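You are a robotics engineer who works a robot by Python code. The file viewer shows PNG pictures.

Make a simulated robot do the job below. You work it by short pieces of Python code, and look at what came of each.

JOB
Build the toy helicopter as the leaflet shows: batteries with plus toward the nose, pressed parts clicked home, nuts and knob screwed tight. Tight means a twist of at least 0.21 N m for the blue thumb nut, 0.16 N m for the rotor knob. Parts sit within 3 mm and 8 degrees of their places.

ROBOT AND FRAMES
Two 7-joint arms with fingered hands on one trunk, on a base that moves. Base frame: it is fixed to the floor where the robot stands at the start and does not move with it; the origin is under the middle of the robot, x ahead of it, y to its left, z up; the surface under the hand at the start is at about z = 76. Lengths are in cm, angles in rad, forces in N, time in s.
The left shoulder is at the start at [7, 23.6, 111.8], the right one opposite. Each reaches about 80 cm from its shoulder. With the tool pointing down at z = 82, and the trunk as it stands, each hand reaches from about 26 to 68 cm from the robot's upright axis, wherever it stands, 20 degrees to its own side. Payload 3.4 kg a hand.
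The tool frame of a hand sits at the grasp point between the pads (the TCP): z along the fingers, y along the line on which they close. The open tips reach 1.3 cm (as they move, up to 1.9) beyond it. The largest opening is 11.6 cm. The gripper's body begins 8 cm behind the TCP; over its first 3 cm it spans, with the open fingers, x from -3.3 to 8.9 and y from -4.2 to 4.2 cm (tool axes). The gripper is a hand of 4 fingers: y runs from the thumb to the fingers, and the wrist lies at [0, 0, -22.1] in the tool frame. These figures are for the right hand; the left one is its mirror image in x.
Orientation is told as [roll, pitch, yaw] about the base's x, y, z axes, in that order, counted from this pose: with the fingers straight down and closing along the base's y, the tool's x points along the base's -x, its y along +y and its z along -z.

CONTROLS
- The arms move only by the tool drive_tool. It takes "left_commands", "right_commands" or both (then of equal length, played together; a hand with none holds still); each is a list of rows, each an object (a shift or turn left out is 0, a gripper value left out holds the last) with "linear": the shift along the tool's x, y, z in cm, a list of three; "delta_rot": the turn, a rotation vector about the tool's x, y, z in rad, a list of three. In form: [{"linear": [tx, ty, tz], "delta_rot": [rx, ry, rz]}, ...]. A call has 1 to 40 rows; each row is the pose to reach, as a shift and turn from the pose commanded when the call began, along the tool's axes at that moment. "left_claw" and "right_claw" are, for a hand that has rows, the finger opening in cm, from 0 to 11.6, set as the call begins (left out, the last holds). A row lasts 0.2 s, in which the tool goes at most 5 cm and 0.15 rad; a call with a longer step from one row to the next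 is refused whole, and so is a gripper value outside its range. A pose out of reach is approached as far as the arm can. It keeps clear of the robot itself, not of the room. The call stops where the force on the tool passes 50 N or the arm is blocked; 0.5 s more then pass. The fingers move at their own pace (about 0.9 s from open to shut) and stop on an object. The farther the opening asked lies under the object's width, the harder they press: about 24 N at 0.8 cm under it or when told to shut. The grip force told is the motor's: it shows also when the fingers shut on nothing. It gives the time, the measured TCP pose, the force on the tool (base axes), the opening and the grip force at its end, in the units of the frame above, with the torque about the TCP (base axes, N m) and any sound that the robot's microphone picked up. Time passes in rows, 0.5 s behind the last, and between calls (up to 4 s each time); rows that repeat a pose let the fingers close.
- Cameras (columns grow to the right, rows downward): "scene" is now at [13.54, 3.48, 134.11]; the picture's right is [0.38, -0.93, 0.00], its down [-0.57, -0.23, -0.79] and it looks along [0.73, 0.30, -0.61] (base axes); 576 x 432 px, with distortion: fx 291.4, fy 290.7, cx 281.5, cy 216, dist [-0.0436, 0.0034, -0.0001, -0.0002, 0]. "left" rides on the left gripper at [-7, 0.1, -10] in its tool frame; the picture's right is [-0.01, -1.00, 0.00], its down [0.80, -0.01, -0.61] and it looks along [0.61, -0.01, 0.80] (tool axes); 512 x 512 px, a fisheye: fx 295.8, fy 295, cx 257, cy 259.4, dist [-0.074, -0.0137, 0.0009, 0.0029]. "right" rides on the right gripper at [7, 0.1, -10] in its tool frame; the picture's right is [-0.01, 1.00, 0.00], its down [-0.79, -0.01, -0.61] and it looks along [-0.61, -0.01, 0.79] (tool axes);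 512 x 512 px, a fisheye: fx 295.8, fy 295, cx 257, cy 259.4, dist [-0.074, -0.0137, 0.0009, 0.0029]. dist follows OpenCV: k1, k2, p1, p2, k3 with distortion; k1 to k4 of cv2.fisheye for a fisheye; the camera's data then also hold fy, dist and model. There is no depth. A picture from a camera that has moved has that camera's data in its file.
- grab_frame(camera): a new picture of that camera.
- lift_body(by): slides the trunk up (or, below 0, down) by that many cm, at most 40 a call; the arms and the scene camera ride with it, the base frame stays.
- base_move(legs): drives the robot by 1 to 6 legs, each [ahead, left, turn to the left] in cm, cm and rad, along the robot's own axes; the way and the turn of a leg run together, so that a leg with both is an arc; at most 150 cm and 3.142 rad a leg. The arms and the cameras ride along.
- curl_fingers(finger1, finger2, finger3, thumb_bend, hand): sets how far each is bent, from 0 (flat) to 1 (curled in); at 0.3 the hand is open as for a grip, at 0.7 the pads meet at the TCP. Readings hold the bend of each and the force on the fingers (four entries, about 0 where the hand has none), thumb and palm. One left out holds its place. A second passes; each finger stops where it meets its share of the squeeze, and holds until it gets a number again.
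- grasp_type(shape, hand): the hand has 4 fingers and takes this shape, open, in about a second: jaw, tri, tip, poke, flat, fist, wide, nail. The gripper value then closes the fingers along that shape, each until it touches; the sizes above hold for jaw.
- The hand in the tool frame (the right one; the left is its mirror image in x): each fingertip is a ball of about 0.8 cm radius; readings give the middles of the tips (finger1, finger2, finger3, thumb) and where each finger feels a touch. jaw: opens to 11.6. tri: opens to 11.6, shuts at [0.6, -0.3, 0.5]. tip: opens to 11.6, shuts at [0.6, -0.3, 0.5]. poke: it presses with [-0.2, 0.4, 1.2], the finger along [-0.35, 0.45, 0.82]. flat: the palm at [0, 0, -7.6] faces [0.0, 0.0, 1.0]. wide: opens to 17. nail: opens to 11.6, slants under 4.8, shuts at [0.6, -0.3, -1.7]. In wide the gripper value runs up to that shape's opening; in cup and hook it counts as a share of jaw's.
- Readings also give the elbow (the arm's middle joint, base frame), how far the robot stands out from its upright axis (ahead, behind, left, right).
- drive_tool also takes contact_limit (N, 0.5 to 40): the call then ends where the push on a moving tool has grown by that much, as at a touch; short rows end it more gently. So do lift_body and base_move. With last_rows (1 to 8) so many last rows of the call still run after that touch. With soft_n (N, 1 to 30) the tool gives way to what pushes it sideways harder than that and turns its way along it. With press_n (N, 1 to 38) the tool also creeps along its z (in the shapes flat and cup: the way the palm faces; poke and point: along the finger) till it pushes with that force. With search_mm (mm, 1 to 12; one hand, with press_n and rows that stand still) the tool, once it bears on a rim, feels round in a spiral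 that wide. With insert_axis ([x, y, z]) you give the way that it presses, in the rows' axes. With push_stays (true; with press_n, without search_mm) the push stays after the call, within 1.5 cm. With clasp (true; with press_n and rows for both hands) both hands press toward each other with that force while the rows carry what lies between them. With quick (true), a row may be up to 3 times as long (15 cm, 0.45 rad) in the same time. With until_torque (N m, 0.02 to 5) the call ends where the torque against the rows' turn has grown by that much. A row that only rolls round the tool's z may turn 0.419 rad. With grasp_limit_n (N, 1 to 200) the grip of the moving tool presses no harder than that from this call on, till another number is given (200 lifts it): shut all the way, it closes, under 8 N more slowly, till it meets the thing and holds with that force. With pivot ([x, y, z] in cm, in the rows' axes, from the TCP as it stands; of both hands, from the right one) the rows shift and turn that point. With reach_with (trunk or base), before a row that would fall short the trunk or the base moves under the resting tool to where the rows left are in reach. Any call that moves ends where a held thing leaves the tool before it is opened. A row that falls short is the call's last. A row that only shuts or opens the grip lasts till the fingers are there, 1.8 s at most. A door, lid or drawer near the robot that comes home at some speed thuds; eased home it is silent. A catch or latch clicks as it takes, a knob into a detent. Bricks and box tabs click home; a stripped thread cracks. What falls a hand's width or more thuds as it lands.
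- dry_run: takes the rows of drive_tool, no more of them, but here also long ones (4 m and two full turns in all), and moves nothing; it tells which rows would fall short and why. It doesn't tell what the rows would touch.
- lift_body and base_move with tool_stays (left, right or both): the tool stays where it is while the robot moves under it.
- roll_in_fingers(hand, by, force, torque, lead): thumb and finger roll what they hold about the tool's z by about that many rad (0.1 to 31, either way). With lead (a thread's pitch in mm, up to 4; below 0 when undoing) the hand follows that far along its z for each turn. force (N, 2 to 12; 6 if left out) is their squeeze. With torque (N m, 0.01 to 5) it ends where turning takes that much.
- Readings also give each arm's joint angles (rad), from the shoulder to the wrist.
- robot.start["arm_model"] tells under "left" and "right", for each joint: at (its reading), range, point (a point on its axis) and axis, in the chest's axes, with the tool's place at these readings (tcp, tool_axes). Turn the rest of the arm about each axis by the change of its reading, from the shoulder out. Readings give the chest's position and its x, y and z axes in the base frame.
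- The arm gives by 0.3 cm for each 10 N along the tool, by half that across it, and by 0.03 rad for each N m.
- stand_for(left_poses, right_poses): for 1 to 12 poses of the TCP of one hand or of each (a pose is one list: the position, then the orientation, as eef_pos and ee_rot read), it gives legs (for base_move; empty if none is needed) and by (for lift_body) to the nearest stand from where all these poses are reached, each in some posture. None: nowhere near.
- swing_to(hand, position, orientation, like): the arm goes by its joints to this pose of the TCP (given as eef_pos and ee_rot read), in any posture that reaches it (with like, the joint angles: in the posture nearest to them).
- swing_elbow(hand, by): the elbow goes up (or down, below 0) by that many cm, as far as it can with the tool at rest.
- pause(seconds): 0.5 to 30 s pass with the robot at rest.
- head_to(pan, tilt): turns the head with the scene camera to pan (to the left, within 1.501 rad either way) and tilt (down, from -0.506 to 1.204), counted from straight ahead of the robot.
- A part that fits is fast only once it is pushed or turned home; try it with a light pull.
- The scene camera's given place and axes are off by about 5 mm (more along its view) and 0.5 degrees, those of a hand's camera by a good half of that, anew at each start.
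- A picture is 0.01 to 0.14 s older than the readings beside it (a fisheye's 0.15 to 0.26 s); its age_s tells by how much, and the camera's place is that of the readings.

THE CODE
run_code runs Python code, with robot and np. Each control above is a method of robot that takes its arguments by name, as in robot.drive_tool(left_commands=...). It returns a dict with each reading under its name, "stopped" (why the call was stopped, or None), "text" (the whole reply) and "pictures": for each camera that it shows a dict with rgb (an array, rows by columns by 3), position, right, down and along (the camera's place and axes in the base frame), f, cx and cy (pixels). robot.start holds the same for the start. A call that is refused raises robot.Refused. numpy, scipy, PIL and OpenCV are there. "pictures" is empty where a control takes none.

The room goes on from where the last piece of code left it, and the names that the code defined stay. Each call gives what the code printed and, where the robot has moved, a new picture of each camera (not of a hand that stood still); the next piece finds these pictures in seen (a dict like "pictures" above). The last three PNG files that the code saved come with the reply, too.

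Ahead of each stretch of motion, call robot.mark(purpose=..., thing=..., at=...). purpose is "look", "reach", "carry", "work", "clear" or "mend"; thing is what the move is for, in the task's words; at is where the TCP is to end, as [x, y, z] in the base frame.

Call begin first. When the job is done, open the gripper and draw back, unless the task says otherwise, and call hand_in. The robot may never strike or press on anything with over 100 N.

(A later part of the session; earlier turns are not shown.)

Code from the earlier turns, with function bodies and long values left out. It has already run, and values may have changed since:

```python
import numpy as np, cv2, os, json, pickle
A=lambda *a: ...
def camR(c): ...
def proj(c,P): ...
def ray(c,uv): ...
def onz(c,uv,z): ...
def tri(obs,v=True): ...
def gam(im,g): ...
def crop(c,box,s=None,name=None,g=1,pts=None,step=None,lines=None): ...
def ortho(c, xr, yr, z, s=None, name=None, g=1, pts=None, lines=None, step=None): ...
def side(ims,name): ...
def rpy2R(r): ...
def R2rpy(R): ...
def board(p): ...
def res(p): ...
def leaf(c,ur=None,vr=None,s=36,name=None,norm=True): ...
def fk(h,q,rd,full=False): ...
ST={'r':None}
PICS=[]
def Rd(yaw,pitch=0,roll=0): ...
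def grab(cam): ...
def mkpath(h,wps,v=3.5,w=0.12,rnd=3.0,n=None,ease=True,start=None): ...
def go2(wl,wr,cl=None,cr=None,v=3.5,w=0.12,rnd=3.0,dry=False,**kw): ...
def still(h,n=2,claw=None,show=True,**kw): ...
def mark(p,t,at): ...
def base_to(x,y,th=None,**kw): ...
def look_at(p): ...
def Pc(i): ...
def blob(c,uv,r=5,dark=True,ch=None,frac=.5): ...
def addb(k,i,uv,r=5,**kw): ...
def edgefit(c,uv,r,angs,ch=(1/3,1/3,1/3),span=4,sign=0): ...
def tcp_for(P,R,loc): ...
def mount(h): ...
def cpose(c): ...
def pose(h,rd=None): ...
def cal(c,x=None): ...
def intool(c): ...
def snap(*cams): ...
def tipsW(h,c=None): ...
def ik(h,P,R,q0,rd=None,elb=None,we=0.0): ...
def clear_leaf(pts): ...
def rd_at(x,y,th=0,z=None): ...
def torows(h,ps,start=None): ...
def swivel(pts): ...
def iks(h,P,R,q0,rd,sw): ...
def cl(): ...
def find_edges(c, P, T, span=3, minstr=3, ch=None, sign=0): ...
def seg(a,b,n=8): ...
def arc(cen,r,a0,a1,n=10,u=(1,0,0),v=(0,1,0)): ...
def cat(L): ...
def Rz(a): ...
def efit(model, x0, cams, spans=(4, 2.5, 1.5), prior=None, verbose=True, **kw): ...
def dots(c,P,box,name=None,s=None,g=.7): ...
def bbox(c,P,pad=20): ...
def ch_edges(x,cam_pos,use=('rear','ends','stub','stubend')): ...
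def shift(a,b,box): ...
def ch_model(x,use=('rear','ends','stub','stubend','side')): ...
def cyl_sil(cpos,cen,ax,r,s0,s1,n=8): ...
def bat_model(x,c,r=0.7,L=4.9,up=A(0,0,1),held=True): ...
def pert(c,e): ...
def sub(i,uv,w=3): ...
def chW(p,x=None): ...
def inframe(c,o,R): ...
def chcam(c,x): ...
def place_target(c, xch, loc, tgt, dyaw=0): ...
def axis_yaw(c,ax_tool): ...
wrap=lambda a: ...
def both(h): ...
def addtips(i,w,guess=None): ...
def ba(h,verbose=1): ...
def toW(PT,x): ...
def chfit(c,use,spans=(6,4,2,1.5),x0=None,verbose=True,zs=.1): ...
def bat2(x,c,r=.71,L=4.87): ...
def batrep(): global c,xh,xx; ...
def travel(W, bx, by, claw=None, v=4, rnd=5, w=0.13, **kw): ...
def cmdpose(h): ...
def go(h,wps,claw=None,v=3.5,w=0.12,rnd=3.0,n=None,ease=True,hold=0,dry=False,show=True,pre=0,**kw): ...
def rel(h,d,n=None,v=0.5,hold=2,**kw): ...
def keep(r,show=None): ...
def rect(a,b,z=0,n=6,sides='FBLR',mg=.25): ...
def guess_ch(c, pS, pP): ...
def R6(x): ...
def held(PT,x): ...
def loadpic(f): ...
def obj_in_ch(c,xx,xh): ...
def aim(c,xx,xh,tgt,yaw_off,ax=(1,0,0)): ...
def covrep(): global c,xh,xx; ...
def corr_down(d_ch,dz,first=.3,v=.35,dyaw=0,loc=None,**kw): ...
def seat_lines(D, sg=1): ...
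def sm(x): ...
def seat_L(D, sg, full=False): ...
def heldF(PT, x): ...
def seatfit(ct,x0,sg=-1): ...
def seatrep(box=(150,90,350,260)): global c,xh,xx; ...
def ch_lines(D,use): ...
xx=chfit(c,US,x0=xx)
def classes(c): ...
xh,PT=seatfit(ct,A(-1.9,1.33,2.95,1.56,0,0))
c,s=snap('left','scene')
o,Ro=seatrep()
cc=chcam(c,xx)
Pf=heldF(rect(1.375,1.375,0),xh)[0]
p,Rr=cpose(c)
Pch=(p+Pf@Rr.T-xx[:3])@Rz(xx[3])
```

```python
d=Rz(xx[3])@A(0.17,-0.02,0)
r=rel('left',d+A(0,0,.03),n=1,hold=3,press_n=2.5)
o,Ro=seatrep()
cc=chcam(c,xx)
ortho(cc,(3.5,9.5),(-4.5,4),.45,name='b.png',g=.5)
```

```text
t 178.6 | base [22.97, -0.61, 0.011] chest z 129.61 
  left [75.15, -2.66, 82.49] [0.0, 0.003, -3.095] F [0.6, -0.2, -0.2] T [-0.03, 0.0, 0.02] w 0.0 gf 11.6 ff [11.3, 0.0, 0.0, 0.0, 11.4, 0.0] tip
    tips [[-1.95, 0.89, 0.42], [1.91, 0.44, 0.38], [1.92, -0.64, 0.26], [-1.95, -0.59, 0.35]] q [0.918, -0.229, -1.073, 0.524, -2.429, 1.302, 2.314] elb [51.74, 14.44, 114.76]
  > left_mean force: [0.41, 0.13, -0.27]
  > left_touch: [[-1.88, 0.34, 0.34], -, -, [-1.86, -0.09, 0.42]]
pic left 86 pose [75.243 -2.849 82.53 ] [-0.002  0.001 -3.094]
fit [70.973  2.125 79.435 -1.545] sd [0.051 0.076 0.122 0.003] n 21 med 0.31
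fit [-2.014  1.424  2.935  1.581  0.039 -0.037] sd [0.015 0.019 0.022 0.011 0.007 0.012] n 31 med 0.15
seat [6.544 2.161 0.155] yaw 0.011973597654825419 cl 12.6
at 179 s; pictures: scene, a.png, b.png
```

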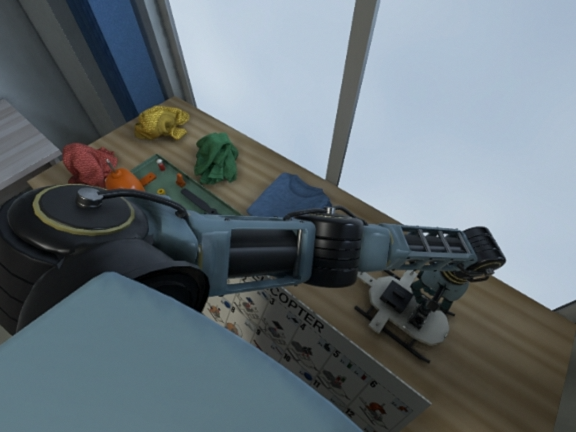

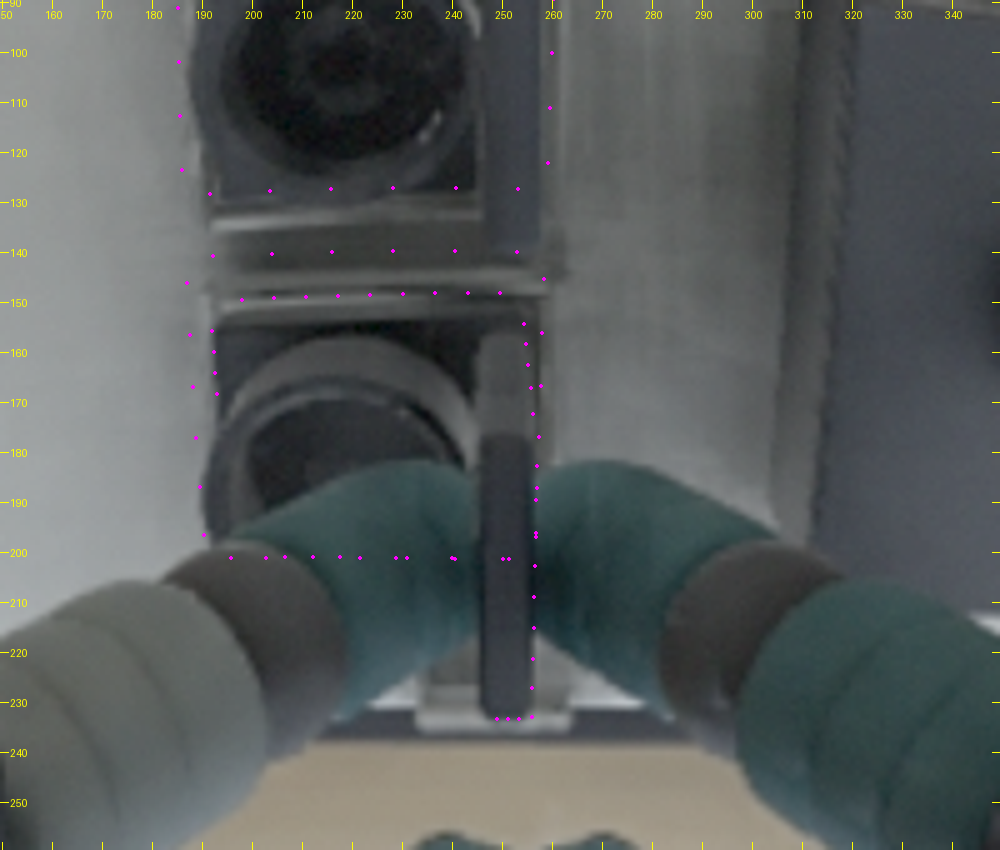

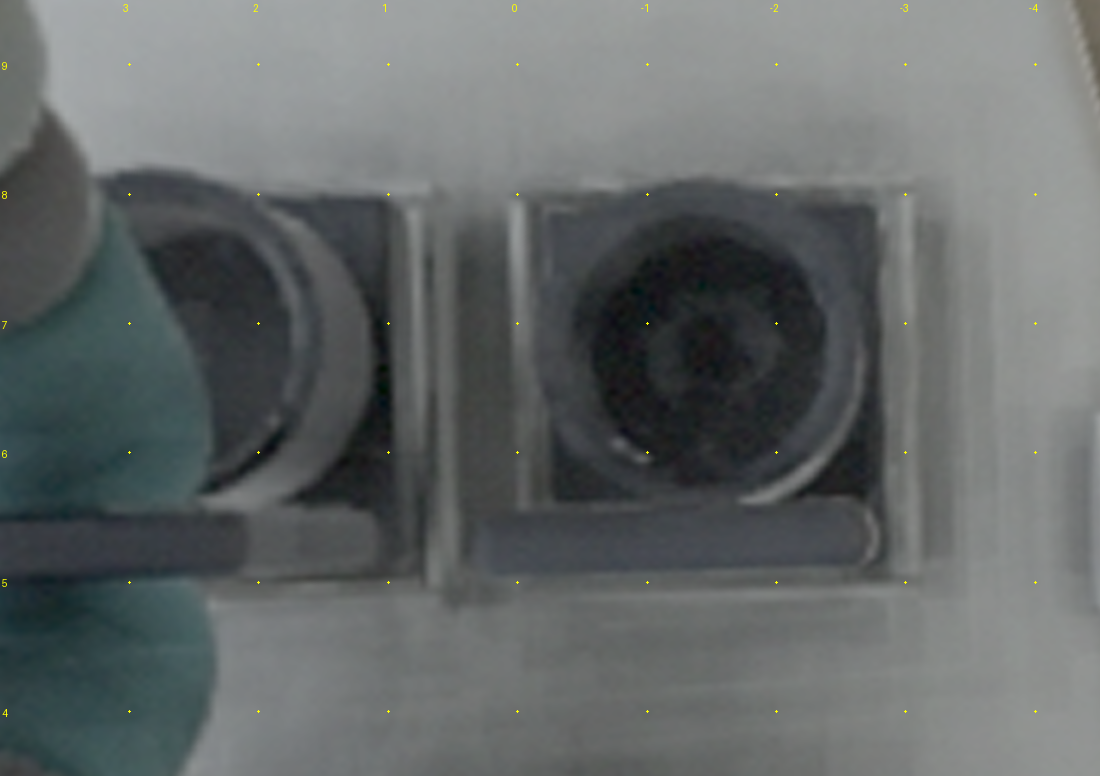

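```python
mark('work','second seat',pose('left')[0]-A(0,0,.3))
r=still('left',5,press_n=12)
```

```text
t 179.8 | base [22.97, -0.61, 0.011] chest z 129.68 
  left [75.36, -2.65, 82.16] [0.0, -0.002, -3.094] F [1.5, 1.6, 10.1] T [0.01, 0.26, -0.03] w 0.0 gf 11.8 ff [13.6, 0.1, 0.0, 0.1, 14.6, 0.0] tip
    tips [[-1.91, 0.81, 0.37], [1.91, 0.44, 0.38], [1.92, -0.64, 0.26], [-1.95, -0.59, 0.35]] q [0.939, -0.272, -1.066, 0.422, -2.419, 1.264, 2.279] elb [51.68, 13.44, 115.62]
  > left_mean force: [1.5, 1.23, 6.99]
  > left_touch: [[-1.89, 0.27, 0.36], -, -, [-1.9, -0.1, 0.41]]
  > heard: snap
at 180 s; pictures: scene, left
```

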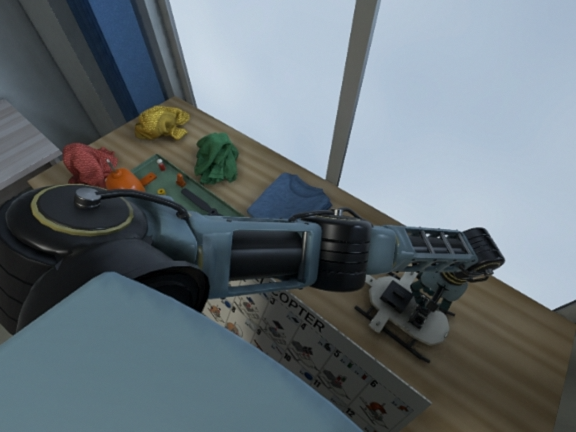

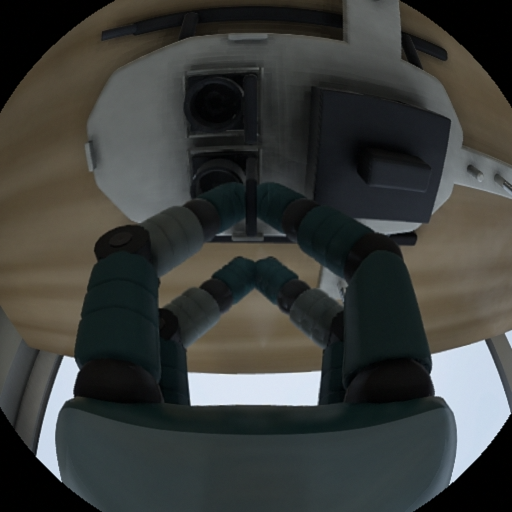

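```python
PG=A(39.7,88.7,80.7)
ims=[]
for c_ in PICS:
    c_=cal(c_)
    t=c_['rd']['time_s']
    for nm,P in (('red',A(55.7,100.2,80)+(A(1.25,-15.55,0) if t>150 else 0)),('green',A(39.7,88.7,80)-(A(1.25,-15.55,0) if t<145 else 0))):
        if 145<=t<=150: continue
        d=P-c_['position']; dist=np.linalg.norm(d)
        if d@c_['along']/dist>0.55 and dist<45:
            u,v=proj(c_,P)
            if 5<u<507 and 5<v<507 and np.hypot(u-257,v-259)<300: print(c_['id'],c_['cam'],t,nm,round(dist,1),round(u),round(v),'az of camera',round(np.degrees(np.arctan2(-d[1],-d[0]))),'el',round(np.degrees(np.arcsin(-d[2]/dist))))
print([ (c_['id'],c_['cam'],c_['rd']['time_s']) for c_ in PICS[:14]])
```

```text
28 left 46.3 green 41.1 46 324 az of camera -65 el 26
29 left 47.7 green 38.7 29 376 az of camera -65 el 15
30 left 49.3 green 38.4 27 383 az of camera -65 el 13
31 left 51.1 green 38.5 27 383 az of camera -65 el 13
32 left 52.2 green 38.5 27 383 az of camera -65 el 13
33 left 53.6 green 38.3 25 387 az of camera -65 el 12
34 left 55.0 green 38.3 26 387 az of camera -65 el 12
35 left 56.3 green 39.0 32 369 az of camera -65 el 16
64 left 132.5 red 43.2 250 292 az of camera -178 el 46
64 left 132.5 green 34.0 295 184 az of camera -158 el 66
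66 left 134.6 red 34.2 231 331 az of camera 178 el 38
66 left 134.6 green 23.4 286 195 az of camera -163 el 64
67 left 137.6 red 30.8 228 376 az of camera 177 el 29
67 left 137.6 green 18.0 292 236 az of camera -164 el 56
69 left 139.6 red 30.8 228 376 az of camera 177 el 29
69 left 139.6 green 18.0 292 236 az of camera -164 el 56
70 left 144.0 red 25.1 426 366 az of camera 131 el 23
70 left 144.0 green 16.6 200 338 az of camera 82 el 36
71 left 144.8 red 23.8 431 383 az of camera 131 el 19
71 left 144.8 green 15.2 187 364 az of camera 80 el 30
74 left 152.9 red 23.2 440 374 az of camera 134 el 20
74 left 152.9 green 14.4 190 346 az of camera 79 el 34
76 left 159.0 green 18.1 184 11 az of camera -146 el 70
80 left 164.2 green 18.9 175 17 az of camera -140 el 70
[(0, 'scene', 0.0), (1, 'right', 0.0), (2, 'left', 0.0), (3, 'scene', 1.5), (4, 'scene', 7.5), (5, 'right', 7.5), (6, 'left', 7.5), (7, 'left', 8.4), (8, 'left', 12.9), (9, 'left', 14.4), (10, 'left', 16.3), (11, 'left', 18.6), (12, 'left', 20.2), (13, 'left', 21.6)]
at 180 s; pictures: none, as the robot has not moved
```

```python
def cr(i,u,v,h=28,s=8,g=.7): return crop(Pc(i),(u-h,max(v-h,0),u+h,max(v-h,0)+2*h),s=s,g=g)
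side([cr(80,168,17),cr(76,178,15),cr(74,190,346)],'a.png')
side([cr(64,250,292,16,14),cr(66,231,331,16,14),cr(74,440,374,16,14)],'b.png')
side([cr(75,254,203,14,14) if PICS[75]['cam']=='scene' else cr(78,256,203,14,14),cr(78,256,203,14,14),cr(78,202,228,14,14)],'c.png')
```

```text
at 180 s; pictures: a.png, b.png, c.png
```

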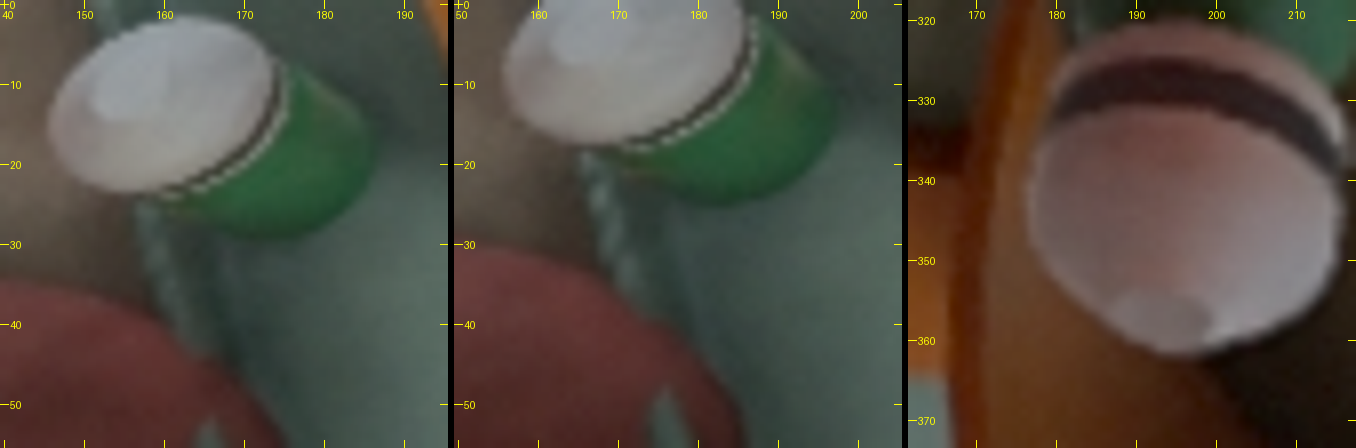

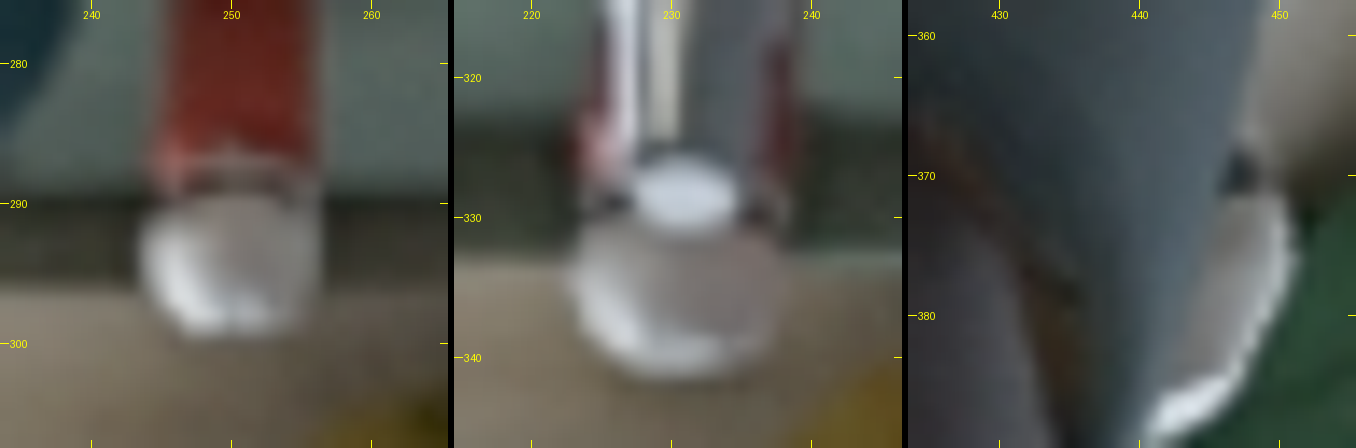

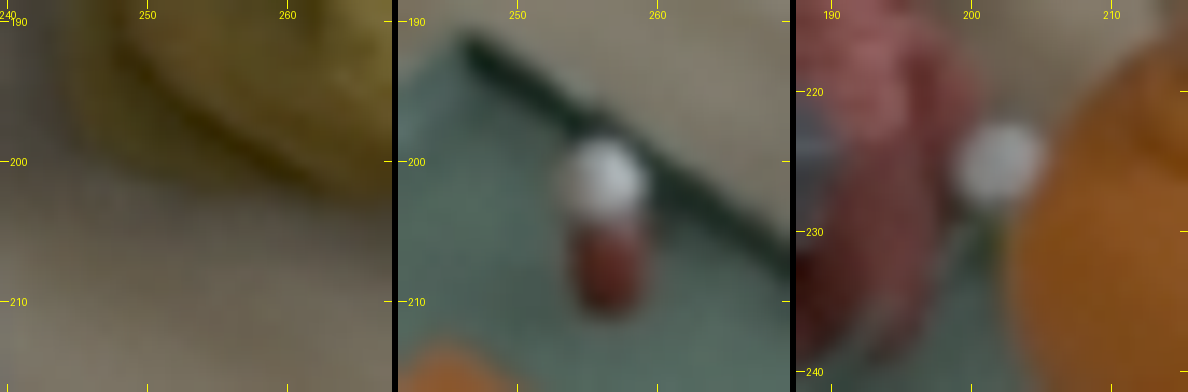

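```python
print('green top',tri([(Pc(74),(193,357.5)),(Pc(80),(155.7,10.5))]))
print('green head',tri([(Pc(74),(196,341.5)),(Pc(80),(160.5,12.5)),(Pc(78),(202,225.3))]))
print('green foot',onz(Pc(80),[(175,19.5)],76.3))
print('red head',onz(Pc(78),[(256.3,201.3)],80.6),'foot',onz(Pc(78),[(256.3,208.5)],76.3))
print(tri([(Pc(78),(256.3,201.3)),(Pc(74),(440,376))]))
s82=Pc(82); side([crop(s82,(145,150,185,190),s=14,g=.7),cr(74,436,374,24,10)],'a.png')
crop(Pc(74),(0,0,512,512),s=2,name='b.png',g=.7)
print(len(PICS),[ (c_['id'],c_['cam'],c_['rd']['time_s']) for c_ in PICS[62:]])
```

```text
tri [40.178 89.524 81.227] res [[2.0, 1.0], [-0.5, 2.4]]
green top [40.178 89.524 81.227]
tri [40.201 89.501 80.314] res [[2.0, 0.9], [-0.3, 2.1], [-2.1, 0.6]]
green head [40.201 89.501 80.314]
green foot [[40.532 89.575 76.3  ]]
red head [[57.329 83.997 80.6  ]] foot [[57.474 84.586 76.3  ]]
tri [57.372 84.181 79.987] res [[-0.2, 0.8], [0.2, 0.0]]
[57.372 84.181 79.987]
87 [(62, 'left', 123.2), (63, 'left', 124.6), (64, 'left', 132.5), (65, 'scene', 132.5), (66, 'left', 134.6), (67, 'left', 137.6), (68, 'scene', 137.6), (69, 'left', 139.6), (70, 'left', 144.0), (71, 'left', 144.8), (72, 'left', 147.7), (73, 'scene', 147.7), (74, 'left', 152.9), (75, 'scene', 152.9), (76, 'left', 159.0), (77, 'left', 160.7), (78, 'scene', 160.7), (79, 'left', 162.4), (80, 'left', 164.2), (81, 'left', 167.4), (82, 'scene', 167.4), (83, 'left', 174.5), (84, 'left', 175.8), (85, 'left', 177.4), (86, 'left', 178.6)]
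at 180 s; pictures: a.png, b.png
```

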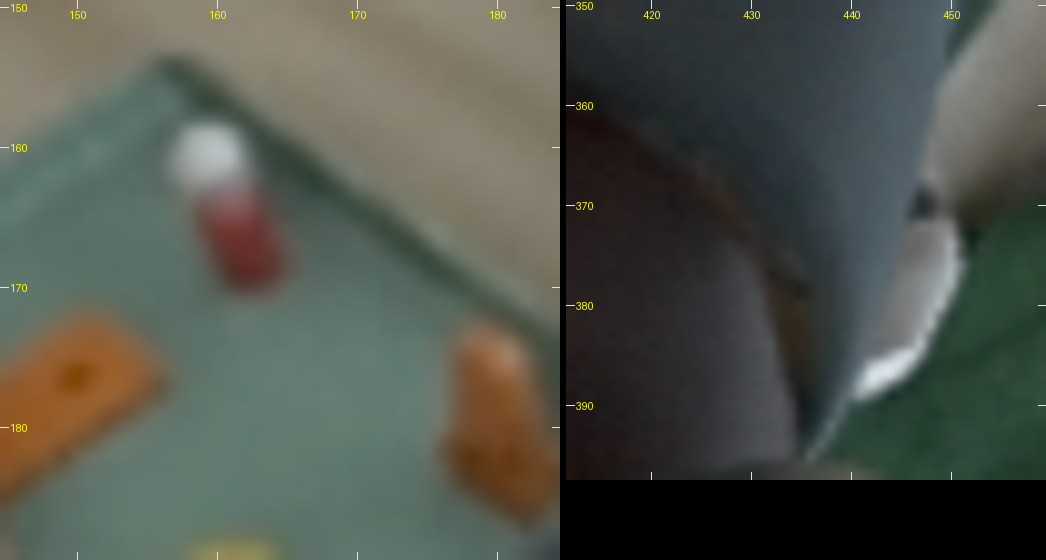

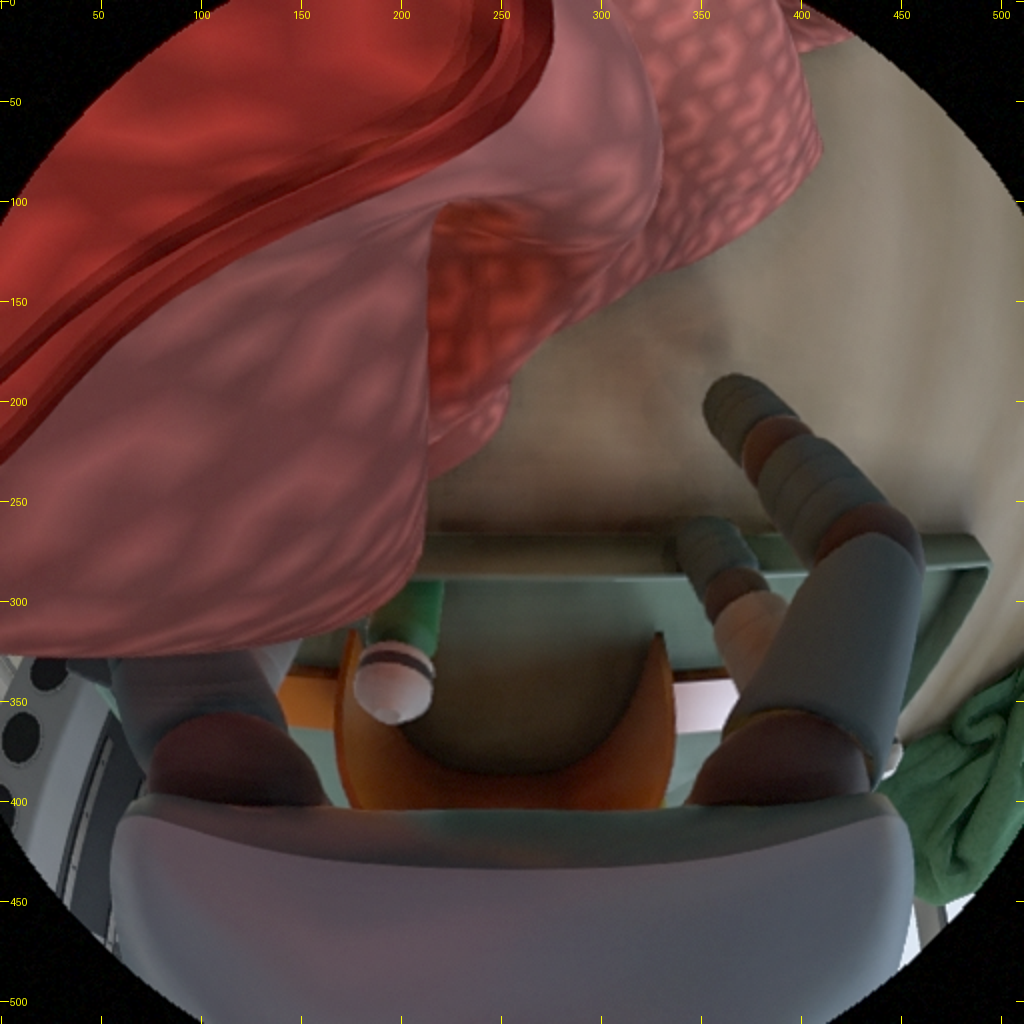

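```python
p,Rr=pose('left')
mark('clear','second seat',p+A(0,0,5))
r=go('left',[(p+A(0,0,.1),Rr)],n=1,hold=1,claw=1.3)
PR=A(57.35,84.15,80.3); Rn=Rd(3.19); T=tcp_for(PR,Rn,(-1.9,0,.5)); print(T)
mark('reach','red pilot',T)
p,Rr=pose('left')
ok=travel([(p+A(0,0,5),Rr),(A(72,14,92),Rn),(T+A(0,0,8),Rn)],19,34,rnd=3)
c=snap('left')
crop(c,(0,0,512,512),s=2,name='a.png',g=.7,pts=[PR])
```

```text
t 181.7 | base [22.97, -0.61, 0.011] chest z 129.54 
  left [75.26, -2.57, 82.07] [-0.001, -0.003, -3.094] F [1.4, -2.7, 1.7] T [-0.01, 0.03, 0.02] w 1.21 gf 0.1 ff [0.0, 0.0, 0.1, 0.0, 3.2, 0.0] tip
    tips [[-1.88, 1.52, 0.36], [1.87, 1.38, 0.49], [1.89, -1.38, 0.54], [-1.76, -1.29, 0.4]] q [0.927, -0.246, -1.072, 0.475, -2.423, 1.281, 2.297] elb [51.61, 13.88, 115.09]
  > left_touch: [-, -, -, [-1.77, -2.32, 0.41]]
[59.248 84.242 80.8  ]
dry 17 every row is in reach
t 186.7 | base [22.97, -0.61, 0.011] chest z 129.66 
  left [63.36, 49.83, 88.84] [-0.001, -0.003, -3.093] F [0.3, 0.4, -0.2] T [0.01, -0.02, 0.0] w 1.2 gf 0.0 ff [0.1, 0.0, 0.1, 0.0, 0.1, 0.0] tip
    tips [[-1.88, 1.52, 0.36], [1.87, 1.38, 0.49], [1.89, -1.38, 0.54], [-1.79, -1.54, 0.48]] q [0.297, 1.302, -0.634, 1.484, -1.813, 1.234, 1.688] elb [34.97, 48.66, 121.66]
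leaflet clearance 21.7
t 189.6 | base [19.49, 34.6, 0.003] chest z 129.61 
  left [59.81, 85.0, 88.75] [0.001, -0.003, -3.1] F [0.2, -0.1, 0.2] T [-0.03, 0.0, 0.01] w 1.2 gf 0.1 ff [0.0, 0.0, 0.0, 0.1, 0.0, 0.1] tip
  right [70.37, 9.54, 113.97] [-0.004, 0.001, 0.003] F [-0.3, 0.2, -0.8] T [-0.03, 0.02, -0.01] w 11.61 gf 0.0 ff [0.0, 0.1, 0.1, 0.0, 0.1, 0.1] jaw
leaflet clearance 42.0
pic left 89 pose [59.68  85.013 88.89 ] [ 0.002 -0.005 -3.101]
at 190 s; pictures: scene, right, left, a.png
```

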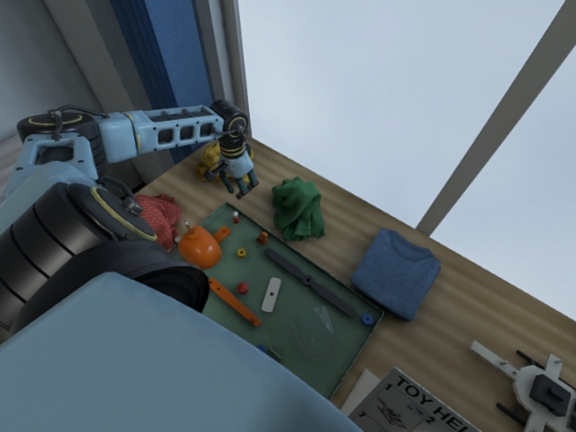

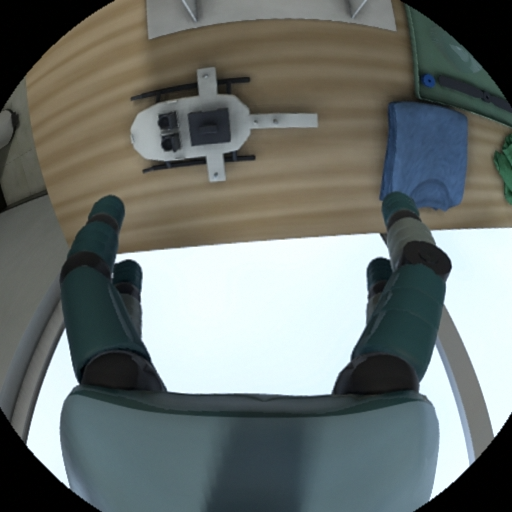

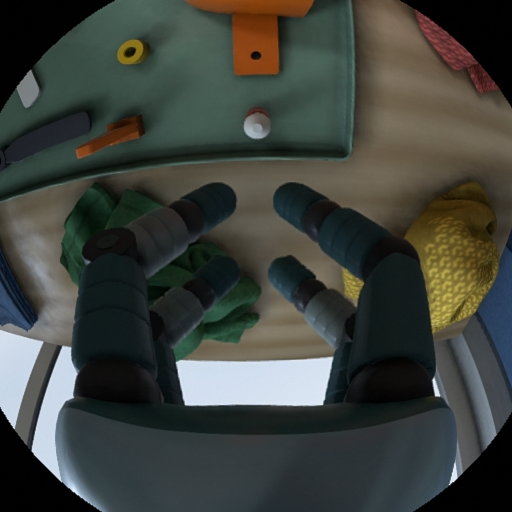

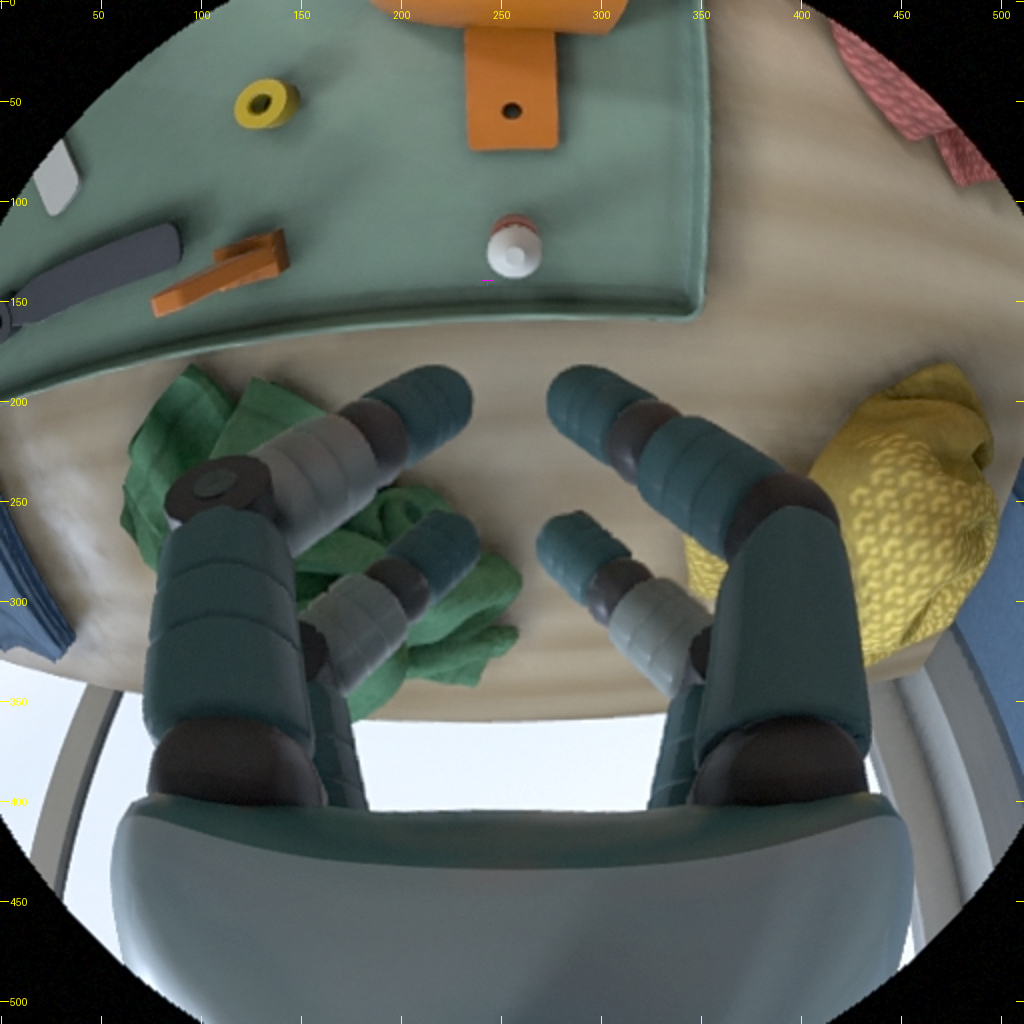

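```python
def sphere_sil(cam,C,r,a0=0,a1=360,n=24):
    # outline of a sphere as seen from cam; angle 0 = picture right, 90 = picture down
    d=A(C)-cam['position']; D=np.linalg.norm(d); d/=D
    u=cam['right']-d*(cam['right']@d); u/=np.linalg.norm(u); v=np.cross(d,u)
    return arc(A(C)-d*r*r/D,r*np.sqrt(1-r*r/D/D),a0,a1,n,u,v)
P0=onz(c,[(256.7,125)],80.3)[0]; print(P0)
x=efit(lambda x,k:sphere_sil(c,(x[0],x[1],80.3),x[2],-20,200,24),[P0[0],P0[1],.93],[c],spans=(3,2))
PR=A(x[0],x[1],80.3); RH=x[2]
dots(c,sphere_sil(c,PR,RH)[0],(226,95,286,155),'a.png',g=.8)
# chassis seen by the right camera
cr_=snap('right'); crop(cr_,(120,55,330,195),name='b.png',g=.8)
```

```text
[56.282 84.96  80.3  ]
fit [56.328 84.968  0.86 ] sd [0.018 0.01  0.011] n 24 med 0.11
pic right 90 pose [ 70.454   9.453 113.958] [-0.004  0.     0.005]
at 190 s; pictures: a.png, b.png
```

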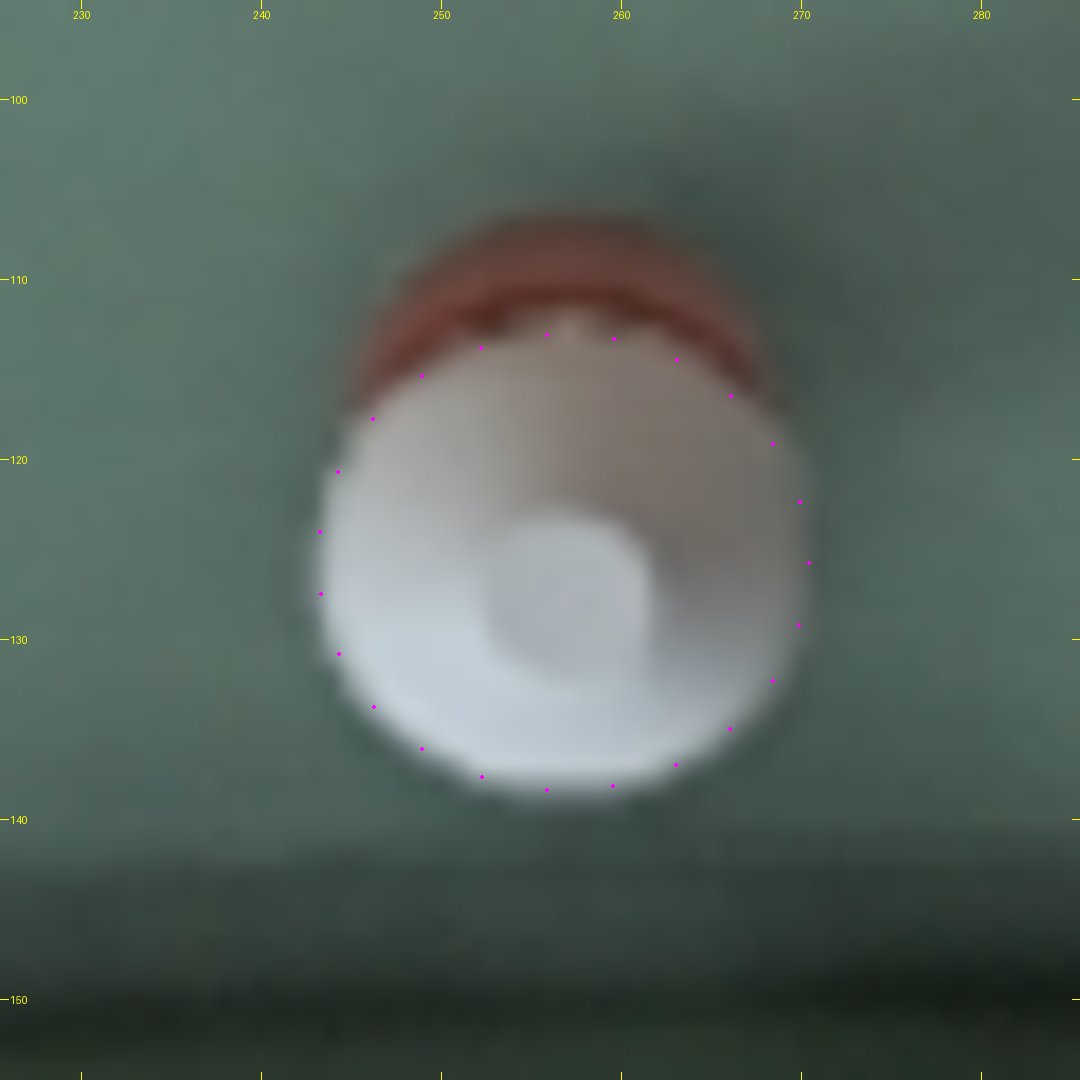

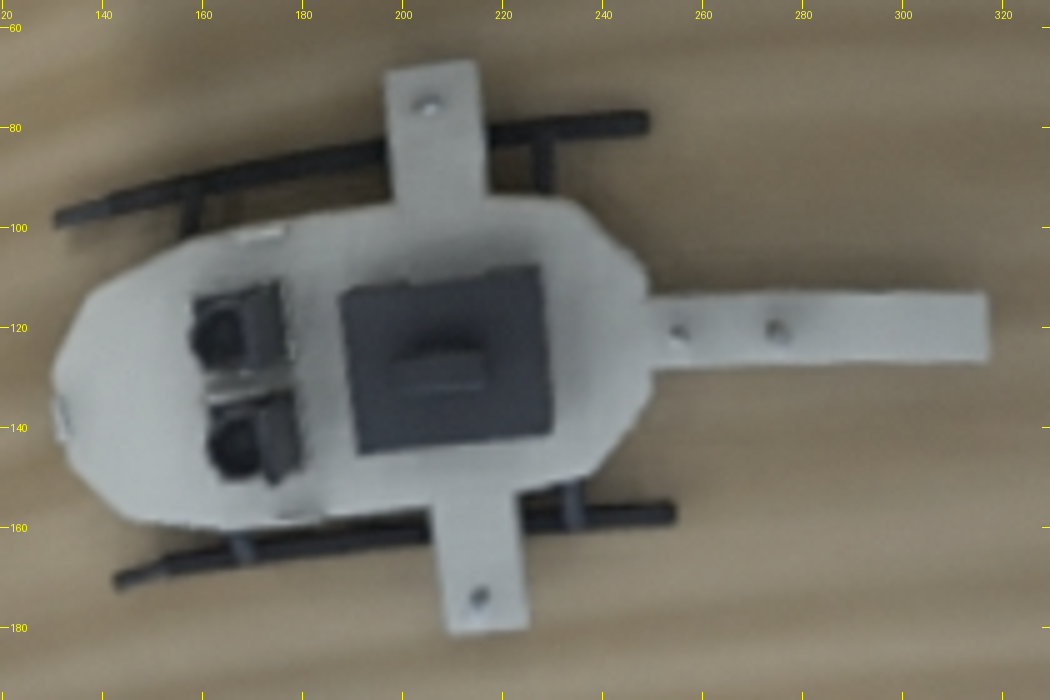

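```python
Rn=Rd(3.19); T=tcp_for(PR,Rn,(-1.9,0,.45)); mark('reach','red pilot',T)
c1=c
r=go('left',[(T+A(0,0,4),Rn),(T+A(0,0,1.2),Rn)],claw=3.2,v=2.2,rnd=1,hold=2)
c=snap('left'); print(proj(c,PR))
x=efit(lambda x,k:sphere_sil([c1,c][k],x[:3],x[3],-20,200,24),[*PR,RH],[c1,c],spans=(7,4,2))
p,Rr=cpose(c); print('in tool',Rr.T@(x[:3]-p))
dots(c,sphere_sil(c,x[:3],x[3])[0],(186,125,326,245),'a.png',g=.8)
```

```text
t 191.2 | base [19.49, 34.6, 0.001] chest z 129.71 
  left [58.4, 84.92, 81.8] [-0.002, 0.0, -3.09] F [0.6, 0.2, -0.1] T [0.01, -0.01, 0.0] w 2.98 gf 0.2 ff [0.1, 0.1, 0.0, 0.0, 0.1, 0.1] tip
    tips [[-1.92, 2.45, 0.44], [1.86, 2.41, 0.49], [1.93, -2.36, 0.5], [-1.81, -2.37, 0.51]] q [0.25, 1.183, -0.688, 1.351, -1.888, 1.101, 1.656] elb [31.59, 82.92, 118.18]
  > left_mean force: [0.42, 0.11, -0.15]
pic left 91 pose [58.453 84.902 81.823] [-0.002 -0.    -3.091]
[258.526 184.639]
fit [56.364 84.965 80.091  0.875] sd [0.033 0.011 0.113 0.014] n 31 med 0.15
in tool [-2.082 -0.164  1.733]
at 191 s; pictures: scene, left, a.png
```

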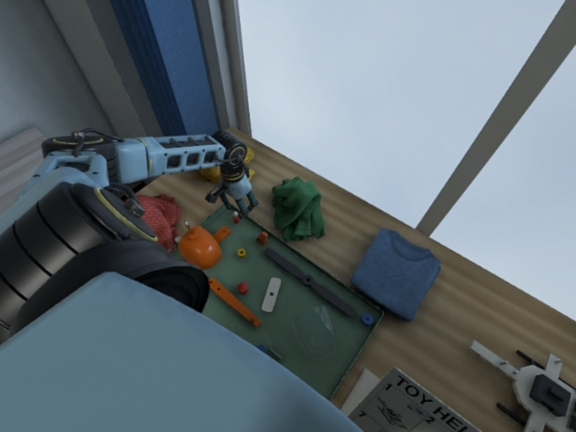

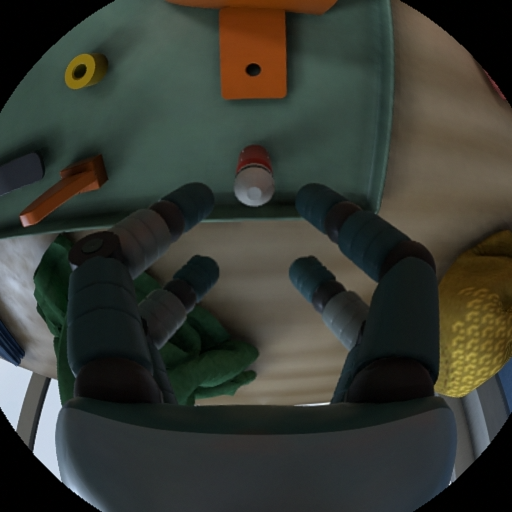

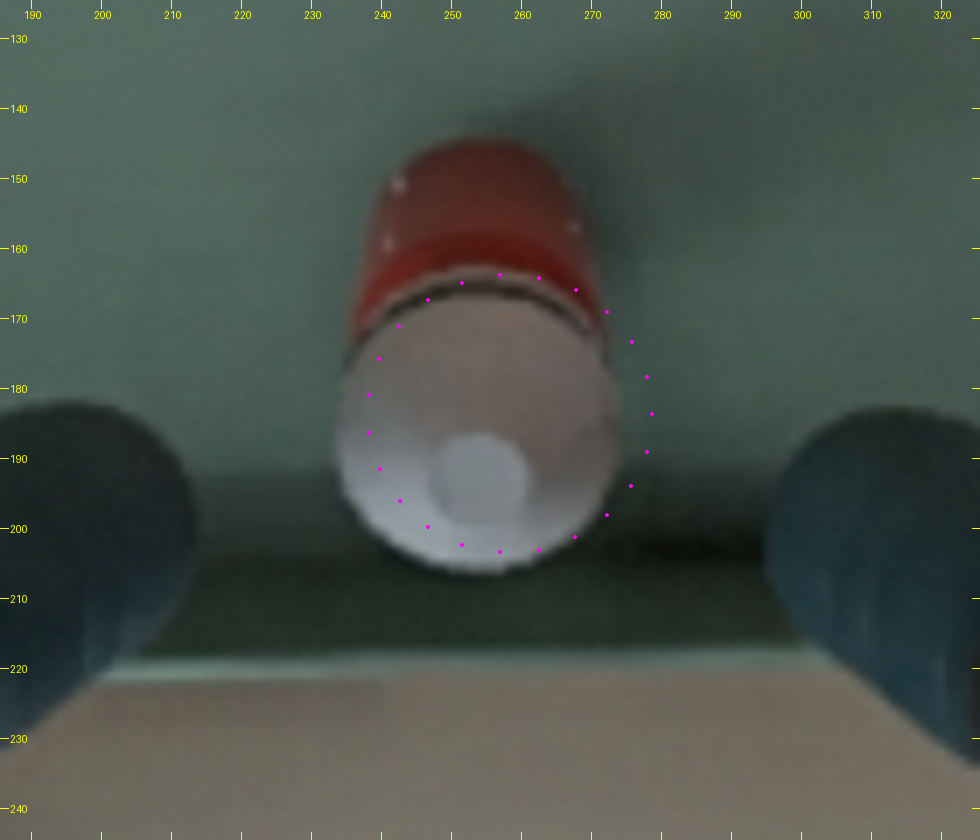

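```python
P0=onz(c,[(253.6,186.5)],80.25)[0]
x=efit(lambda x,k:sphere_sil([c1,c][k],(x[2*k],x[2*k+1],x[4]),x[5],-20,200,24),[*PR[:2],*P0[:2],80.25,.865],[c1,c],spans=(3,2))
PR=A(x[2],x[3],x[4]); RH=x[5]; print('in tool',Rr.T@(PR-p))
ct=intool(c); print('tips px',proj(ct,A(ST['r']['left_fingertips'])))
print('top',onz(c,[(253.8,193)],PR[2]+.8))
dots(c,np.vstack([sphere_sil(c,PR,RH)[0],arc((PR[0],PR[1],76.3),.8,90,270)[0]]),(186,125,326,245),'a.png',g=.8)
```

```text
fit [56.281 84.966 56.289 84.771 80.537  0.85 ] sd [0.082 0.011 0.208 0.012 0.465 0.031] n 47 med 0.16
in tool [-2.167  0.025  1.286]
tips px [[193.357 200.631]
 [203.281 271.779]
 [303.863 273.206]
 [313.026 202.704]]
top [[56.255 84.768 81.337]]
at 191 s; pictures: a.png
```

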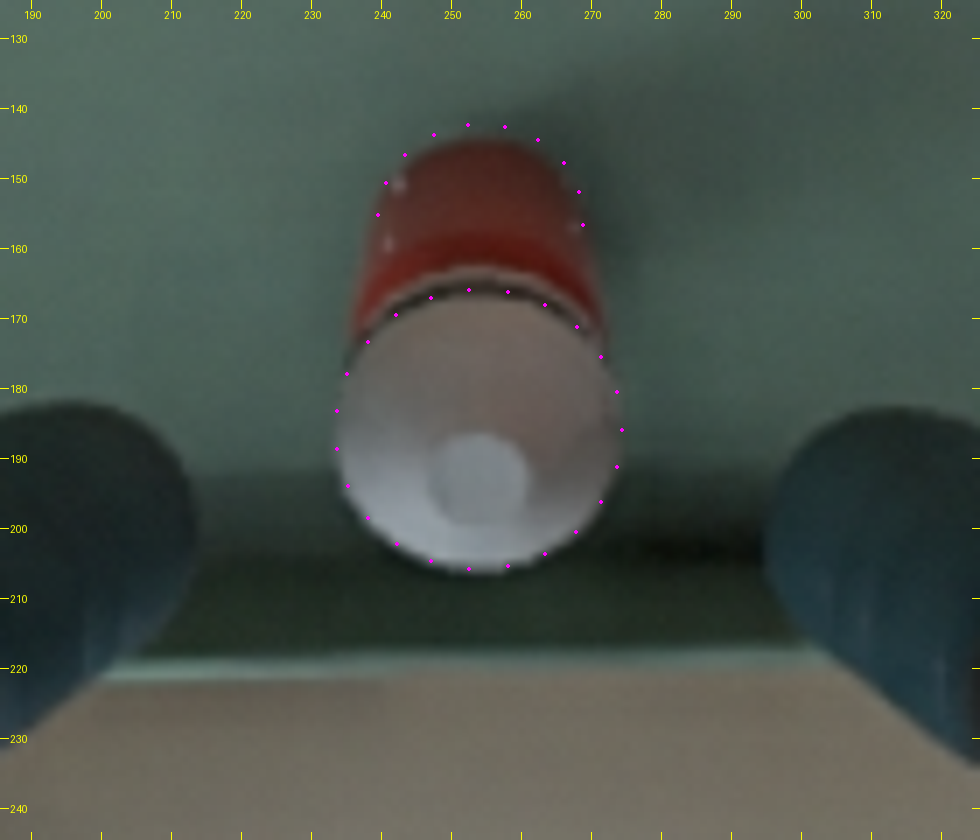

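```python
PR=A(56.39,84.77,80.12); d=Rr@(Rr.T@(PR-p)-A(-1.88,0.03,.45)); print(d)
r=rel('left',d,n=3,hold=1)
c=snap('left'); ct=intool(c)
xs=efit(lambda x,k:sphere_sil(ct,x,.865,-20,200,24),[-1.88,0,.3],[ct],spans=(5,3,2))
dots(ct,sphere_sil(ct,xs,.865)[0],(186,125,326,245),'a.png',g=.8)
```

```text
[-0.186 -0.008 -1.253]
t 192.2 | base [19.49, 34.6, 0.001] chest z 129.71 
  left [58.34, 84.86, 80.72] [-0.002, -0.002, -3.09] F [0.2, 0.0, 0.0] T [0.03, 0.0, 0.02] w 2.98 gf 0.1 ff [0.1, 0.2, 0.1, 0.1, 0.0, 0.0] tip
    tips [[-1.92, 2.45, 0.44], [1.86, 2.41, 0.49], [1.93, -2.36, 0.5], [-1.81, -2.37, 0.51]] q [0.246, 1.162, -0.696, 1.321, -1.897, 1.082, 1.644] elb [31.5, 82.78, 117.45]
pic left 92 pose [58.201 84.906 80.783] [-0.004 -0.    -3.09 ]
fit [-1.785  0.063  0.531] sd [0.053 0.007 0.086] n 24 med 0.17
at 192 s; pictures: scene, left, a.png
```

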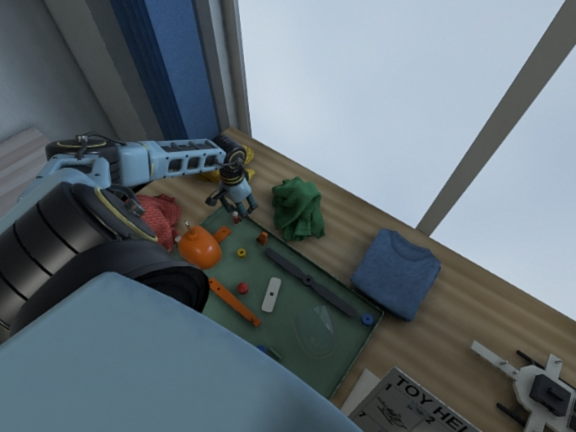

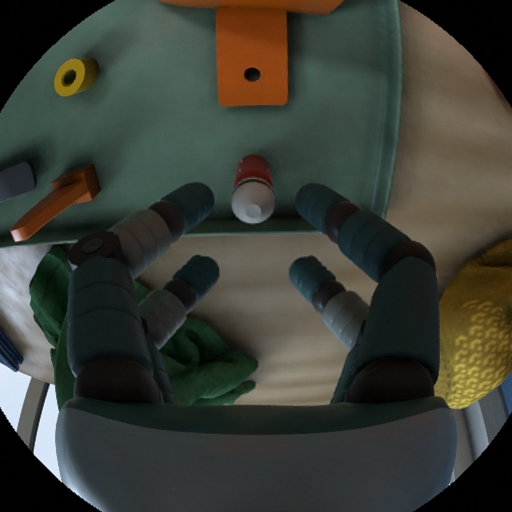

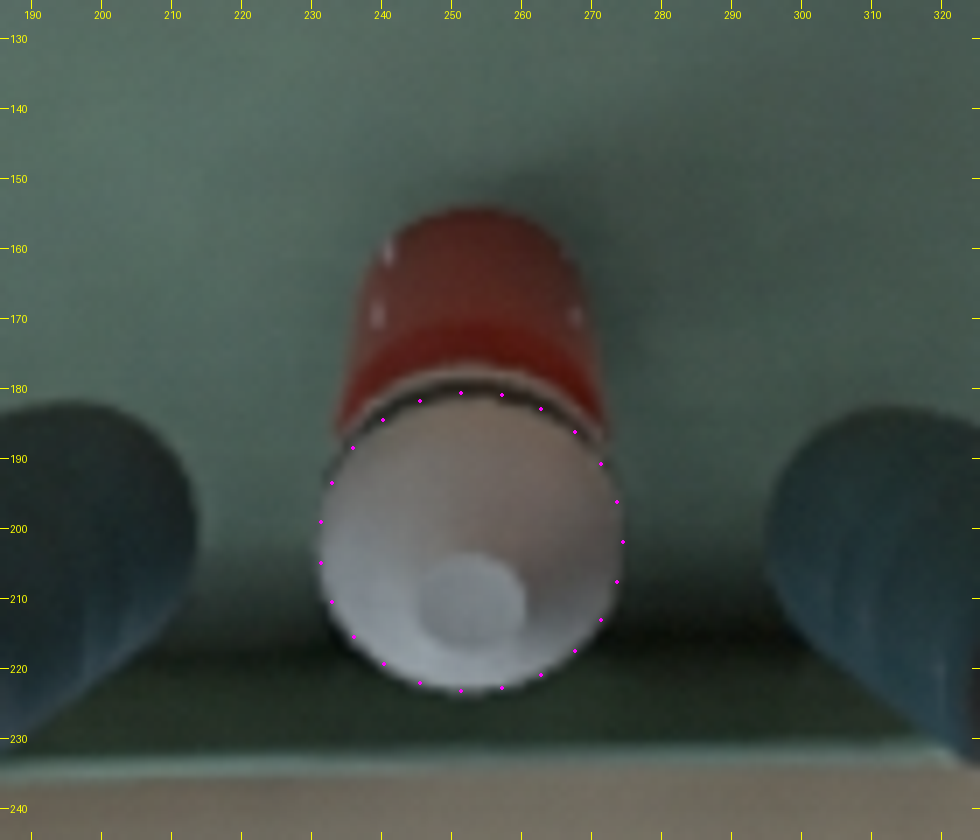

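```python
r=rel('left',A(0,0,-.15),n=1,hold=4,claw=0,grasp_limit_n=9)
c=snap('left'); ct=intool(c)
xs=efit(lambda x,k:sphere_sil(ct,x,.865,30,150,16),xs,[ct],spans=(5,3,2),prior=[1,1,.1])
dots(ct,sphere_sil(ct,xs,.865)[0],(186,125,326,245),'a.png',g=.8)
```

```text
t 193.8 | base [19.49, 34.6, 0.001] chest z 129.71 
  left [58.06, 85.04, 80.44] [-0.002, 0.0, -3.09] F [-1.2, 0.8, 0.0] T [-0.04, 0.0, 0.0] w 0.51 gf 8.5 ff [4.2, 0.1, 0.0, 0.0, 4.2, 0.1] tip
    tips [[-1.84, 1.54, 0.44], [1.96, 0.5, 0.46], [1.88, -0.79, 0.49], [-1.85, -1.34, 0.42]] q [0.246, 1.157, -0.698, 1.312, -1.899, 1.079, 1.641] elb [31.69, 82.18, 117.9]
  > left_mean force: [-0.06, 0.0, 0.35]
  > left_touch: [[-1.78, 0.99, 0.49], -, -, [-1.69, -0.66, 0.51]]
pic left 93 pose [58.143 84.905 80.504] [-0.004  0.    -3.091]
fit [-1.733 -0.063  0.521] sd [0.066 0.017 0.099] n 10 med 0.11
at 194 s; pictures: scene, left, a.png
```

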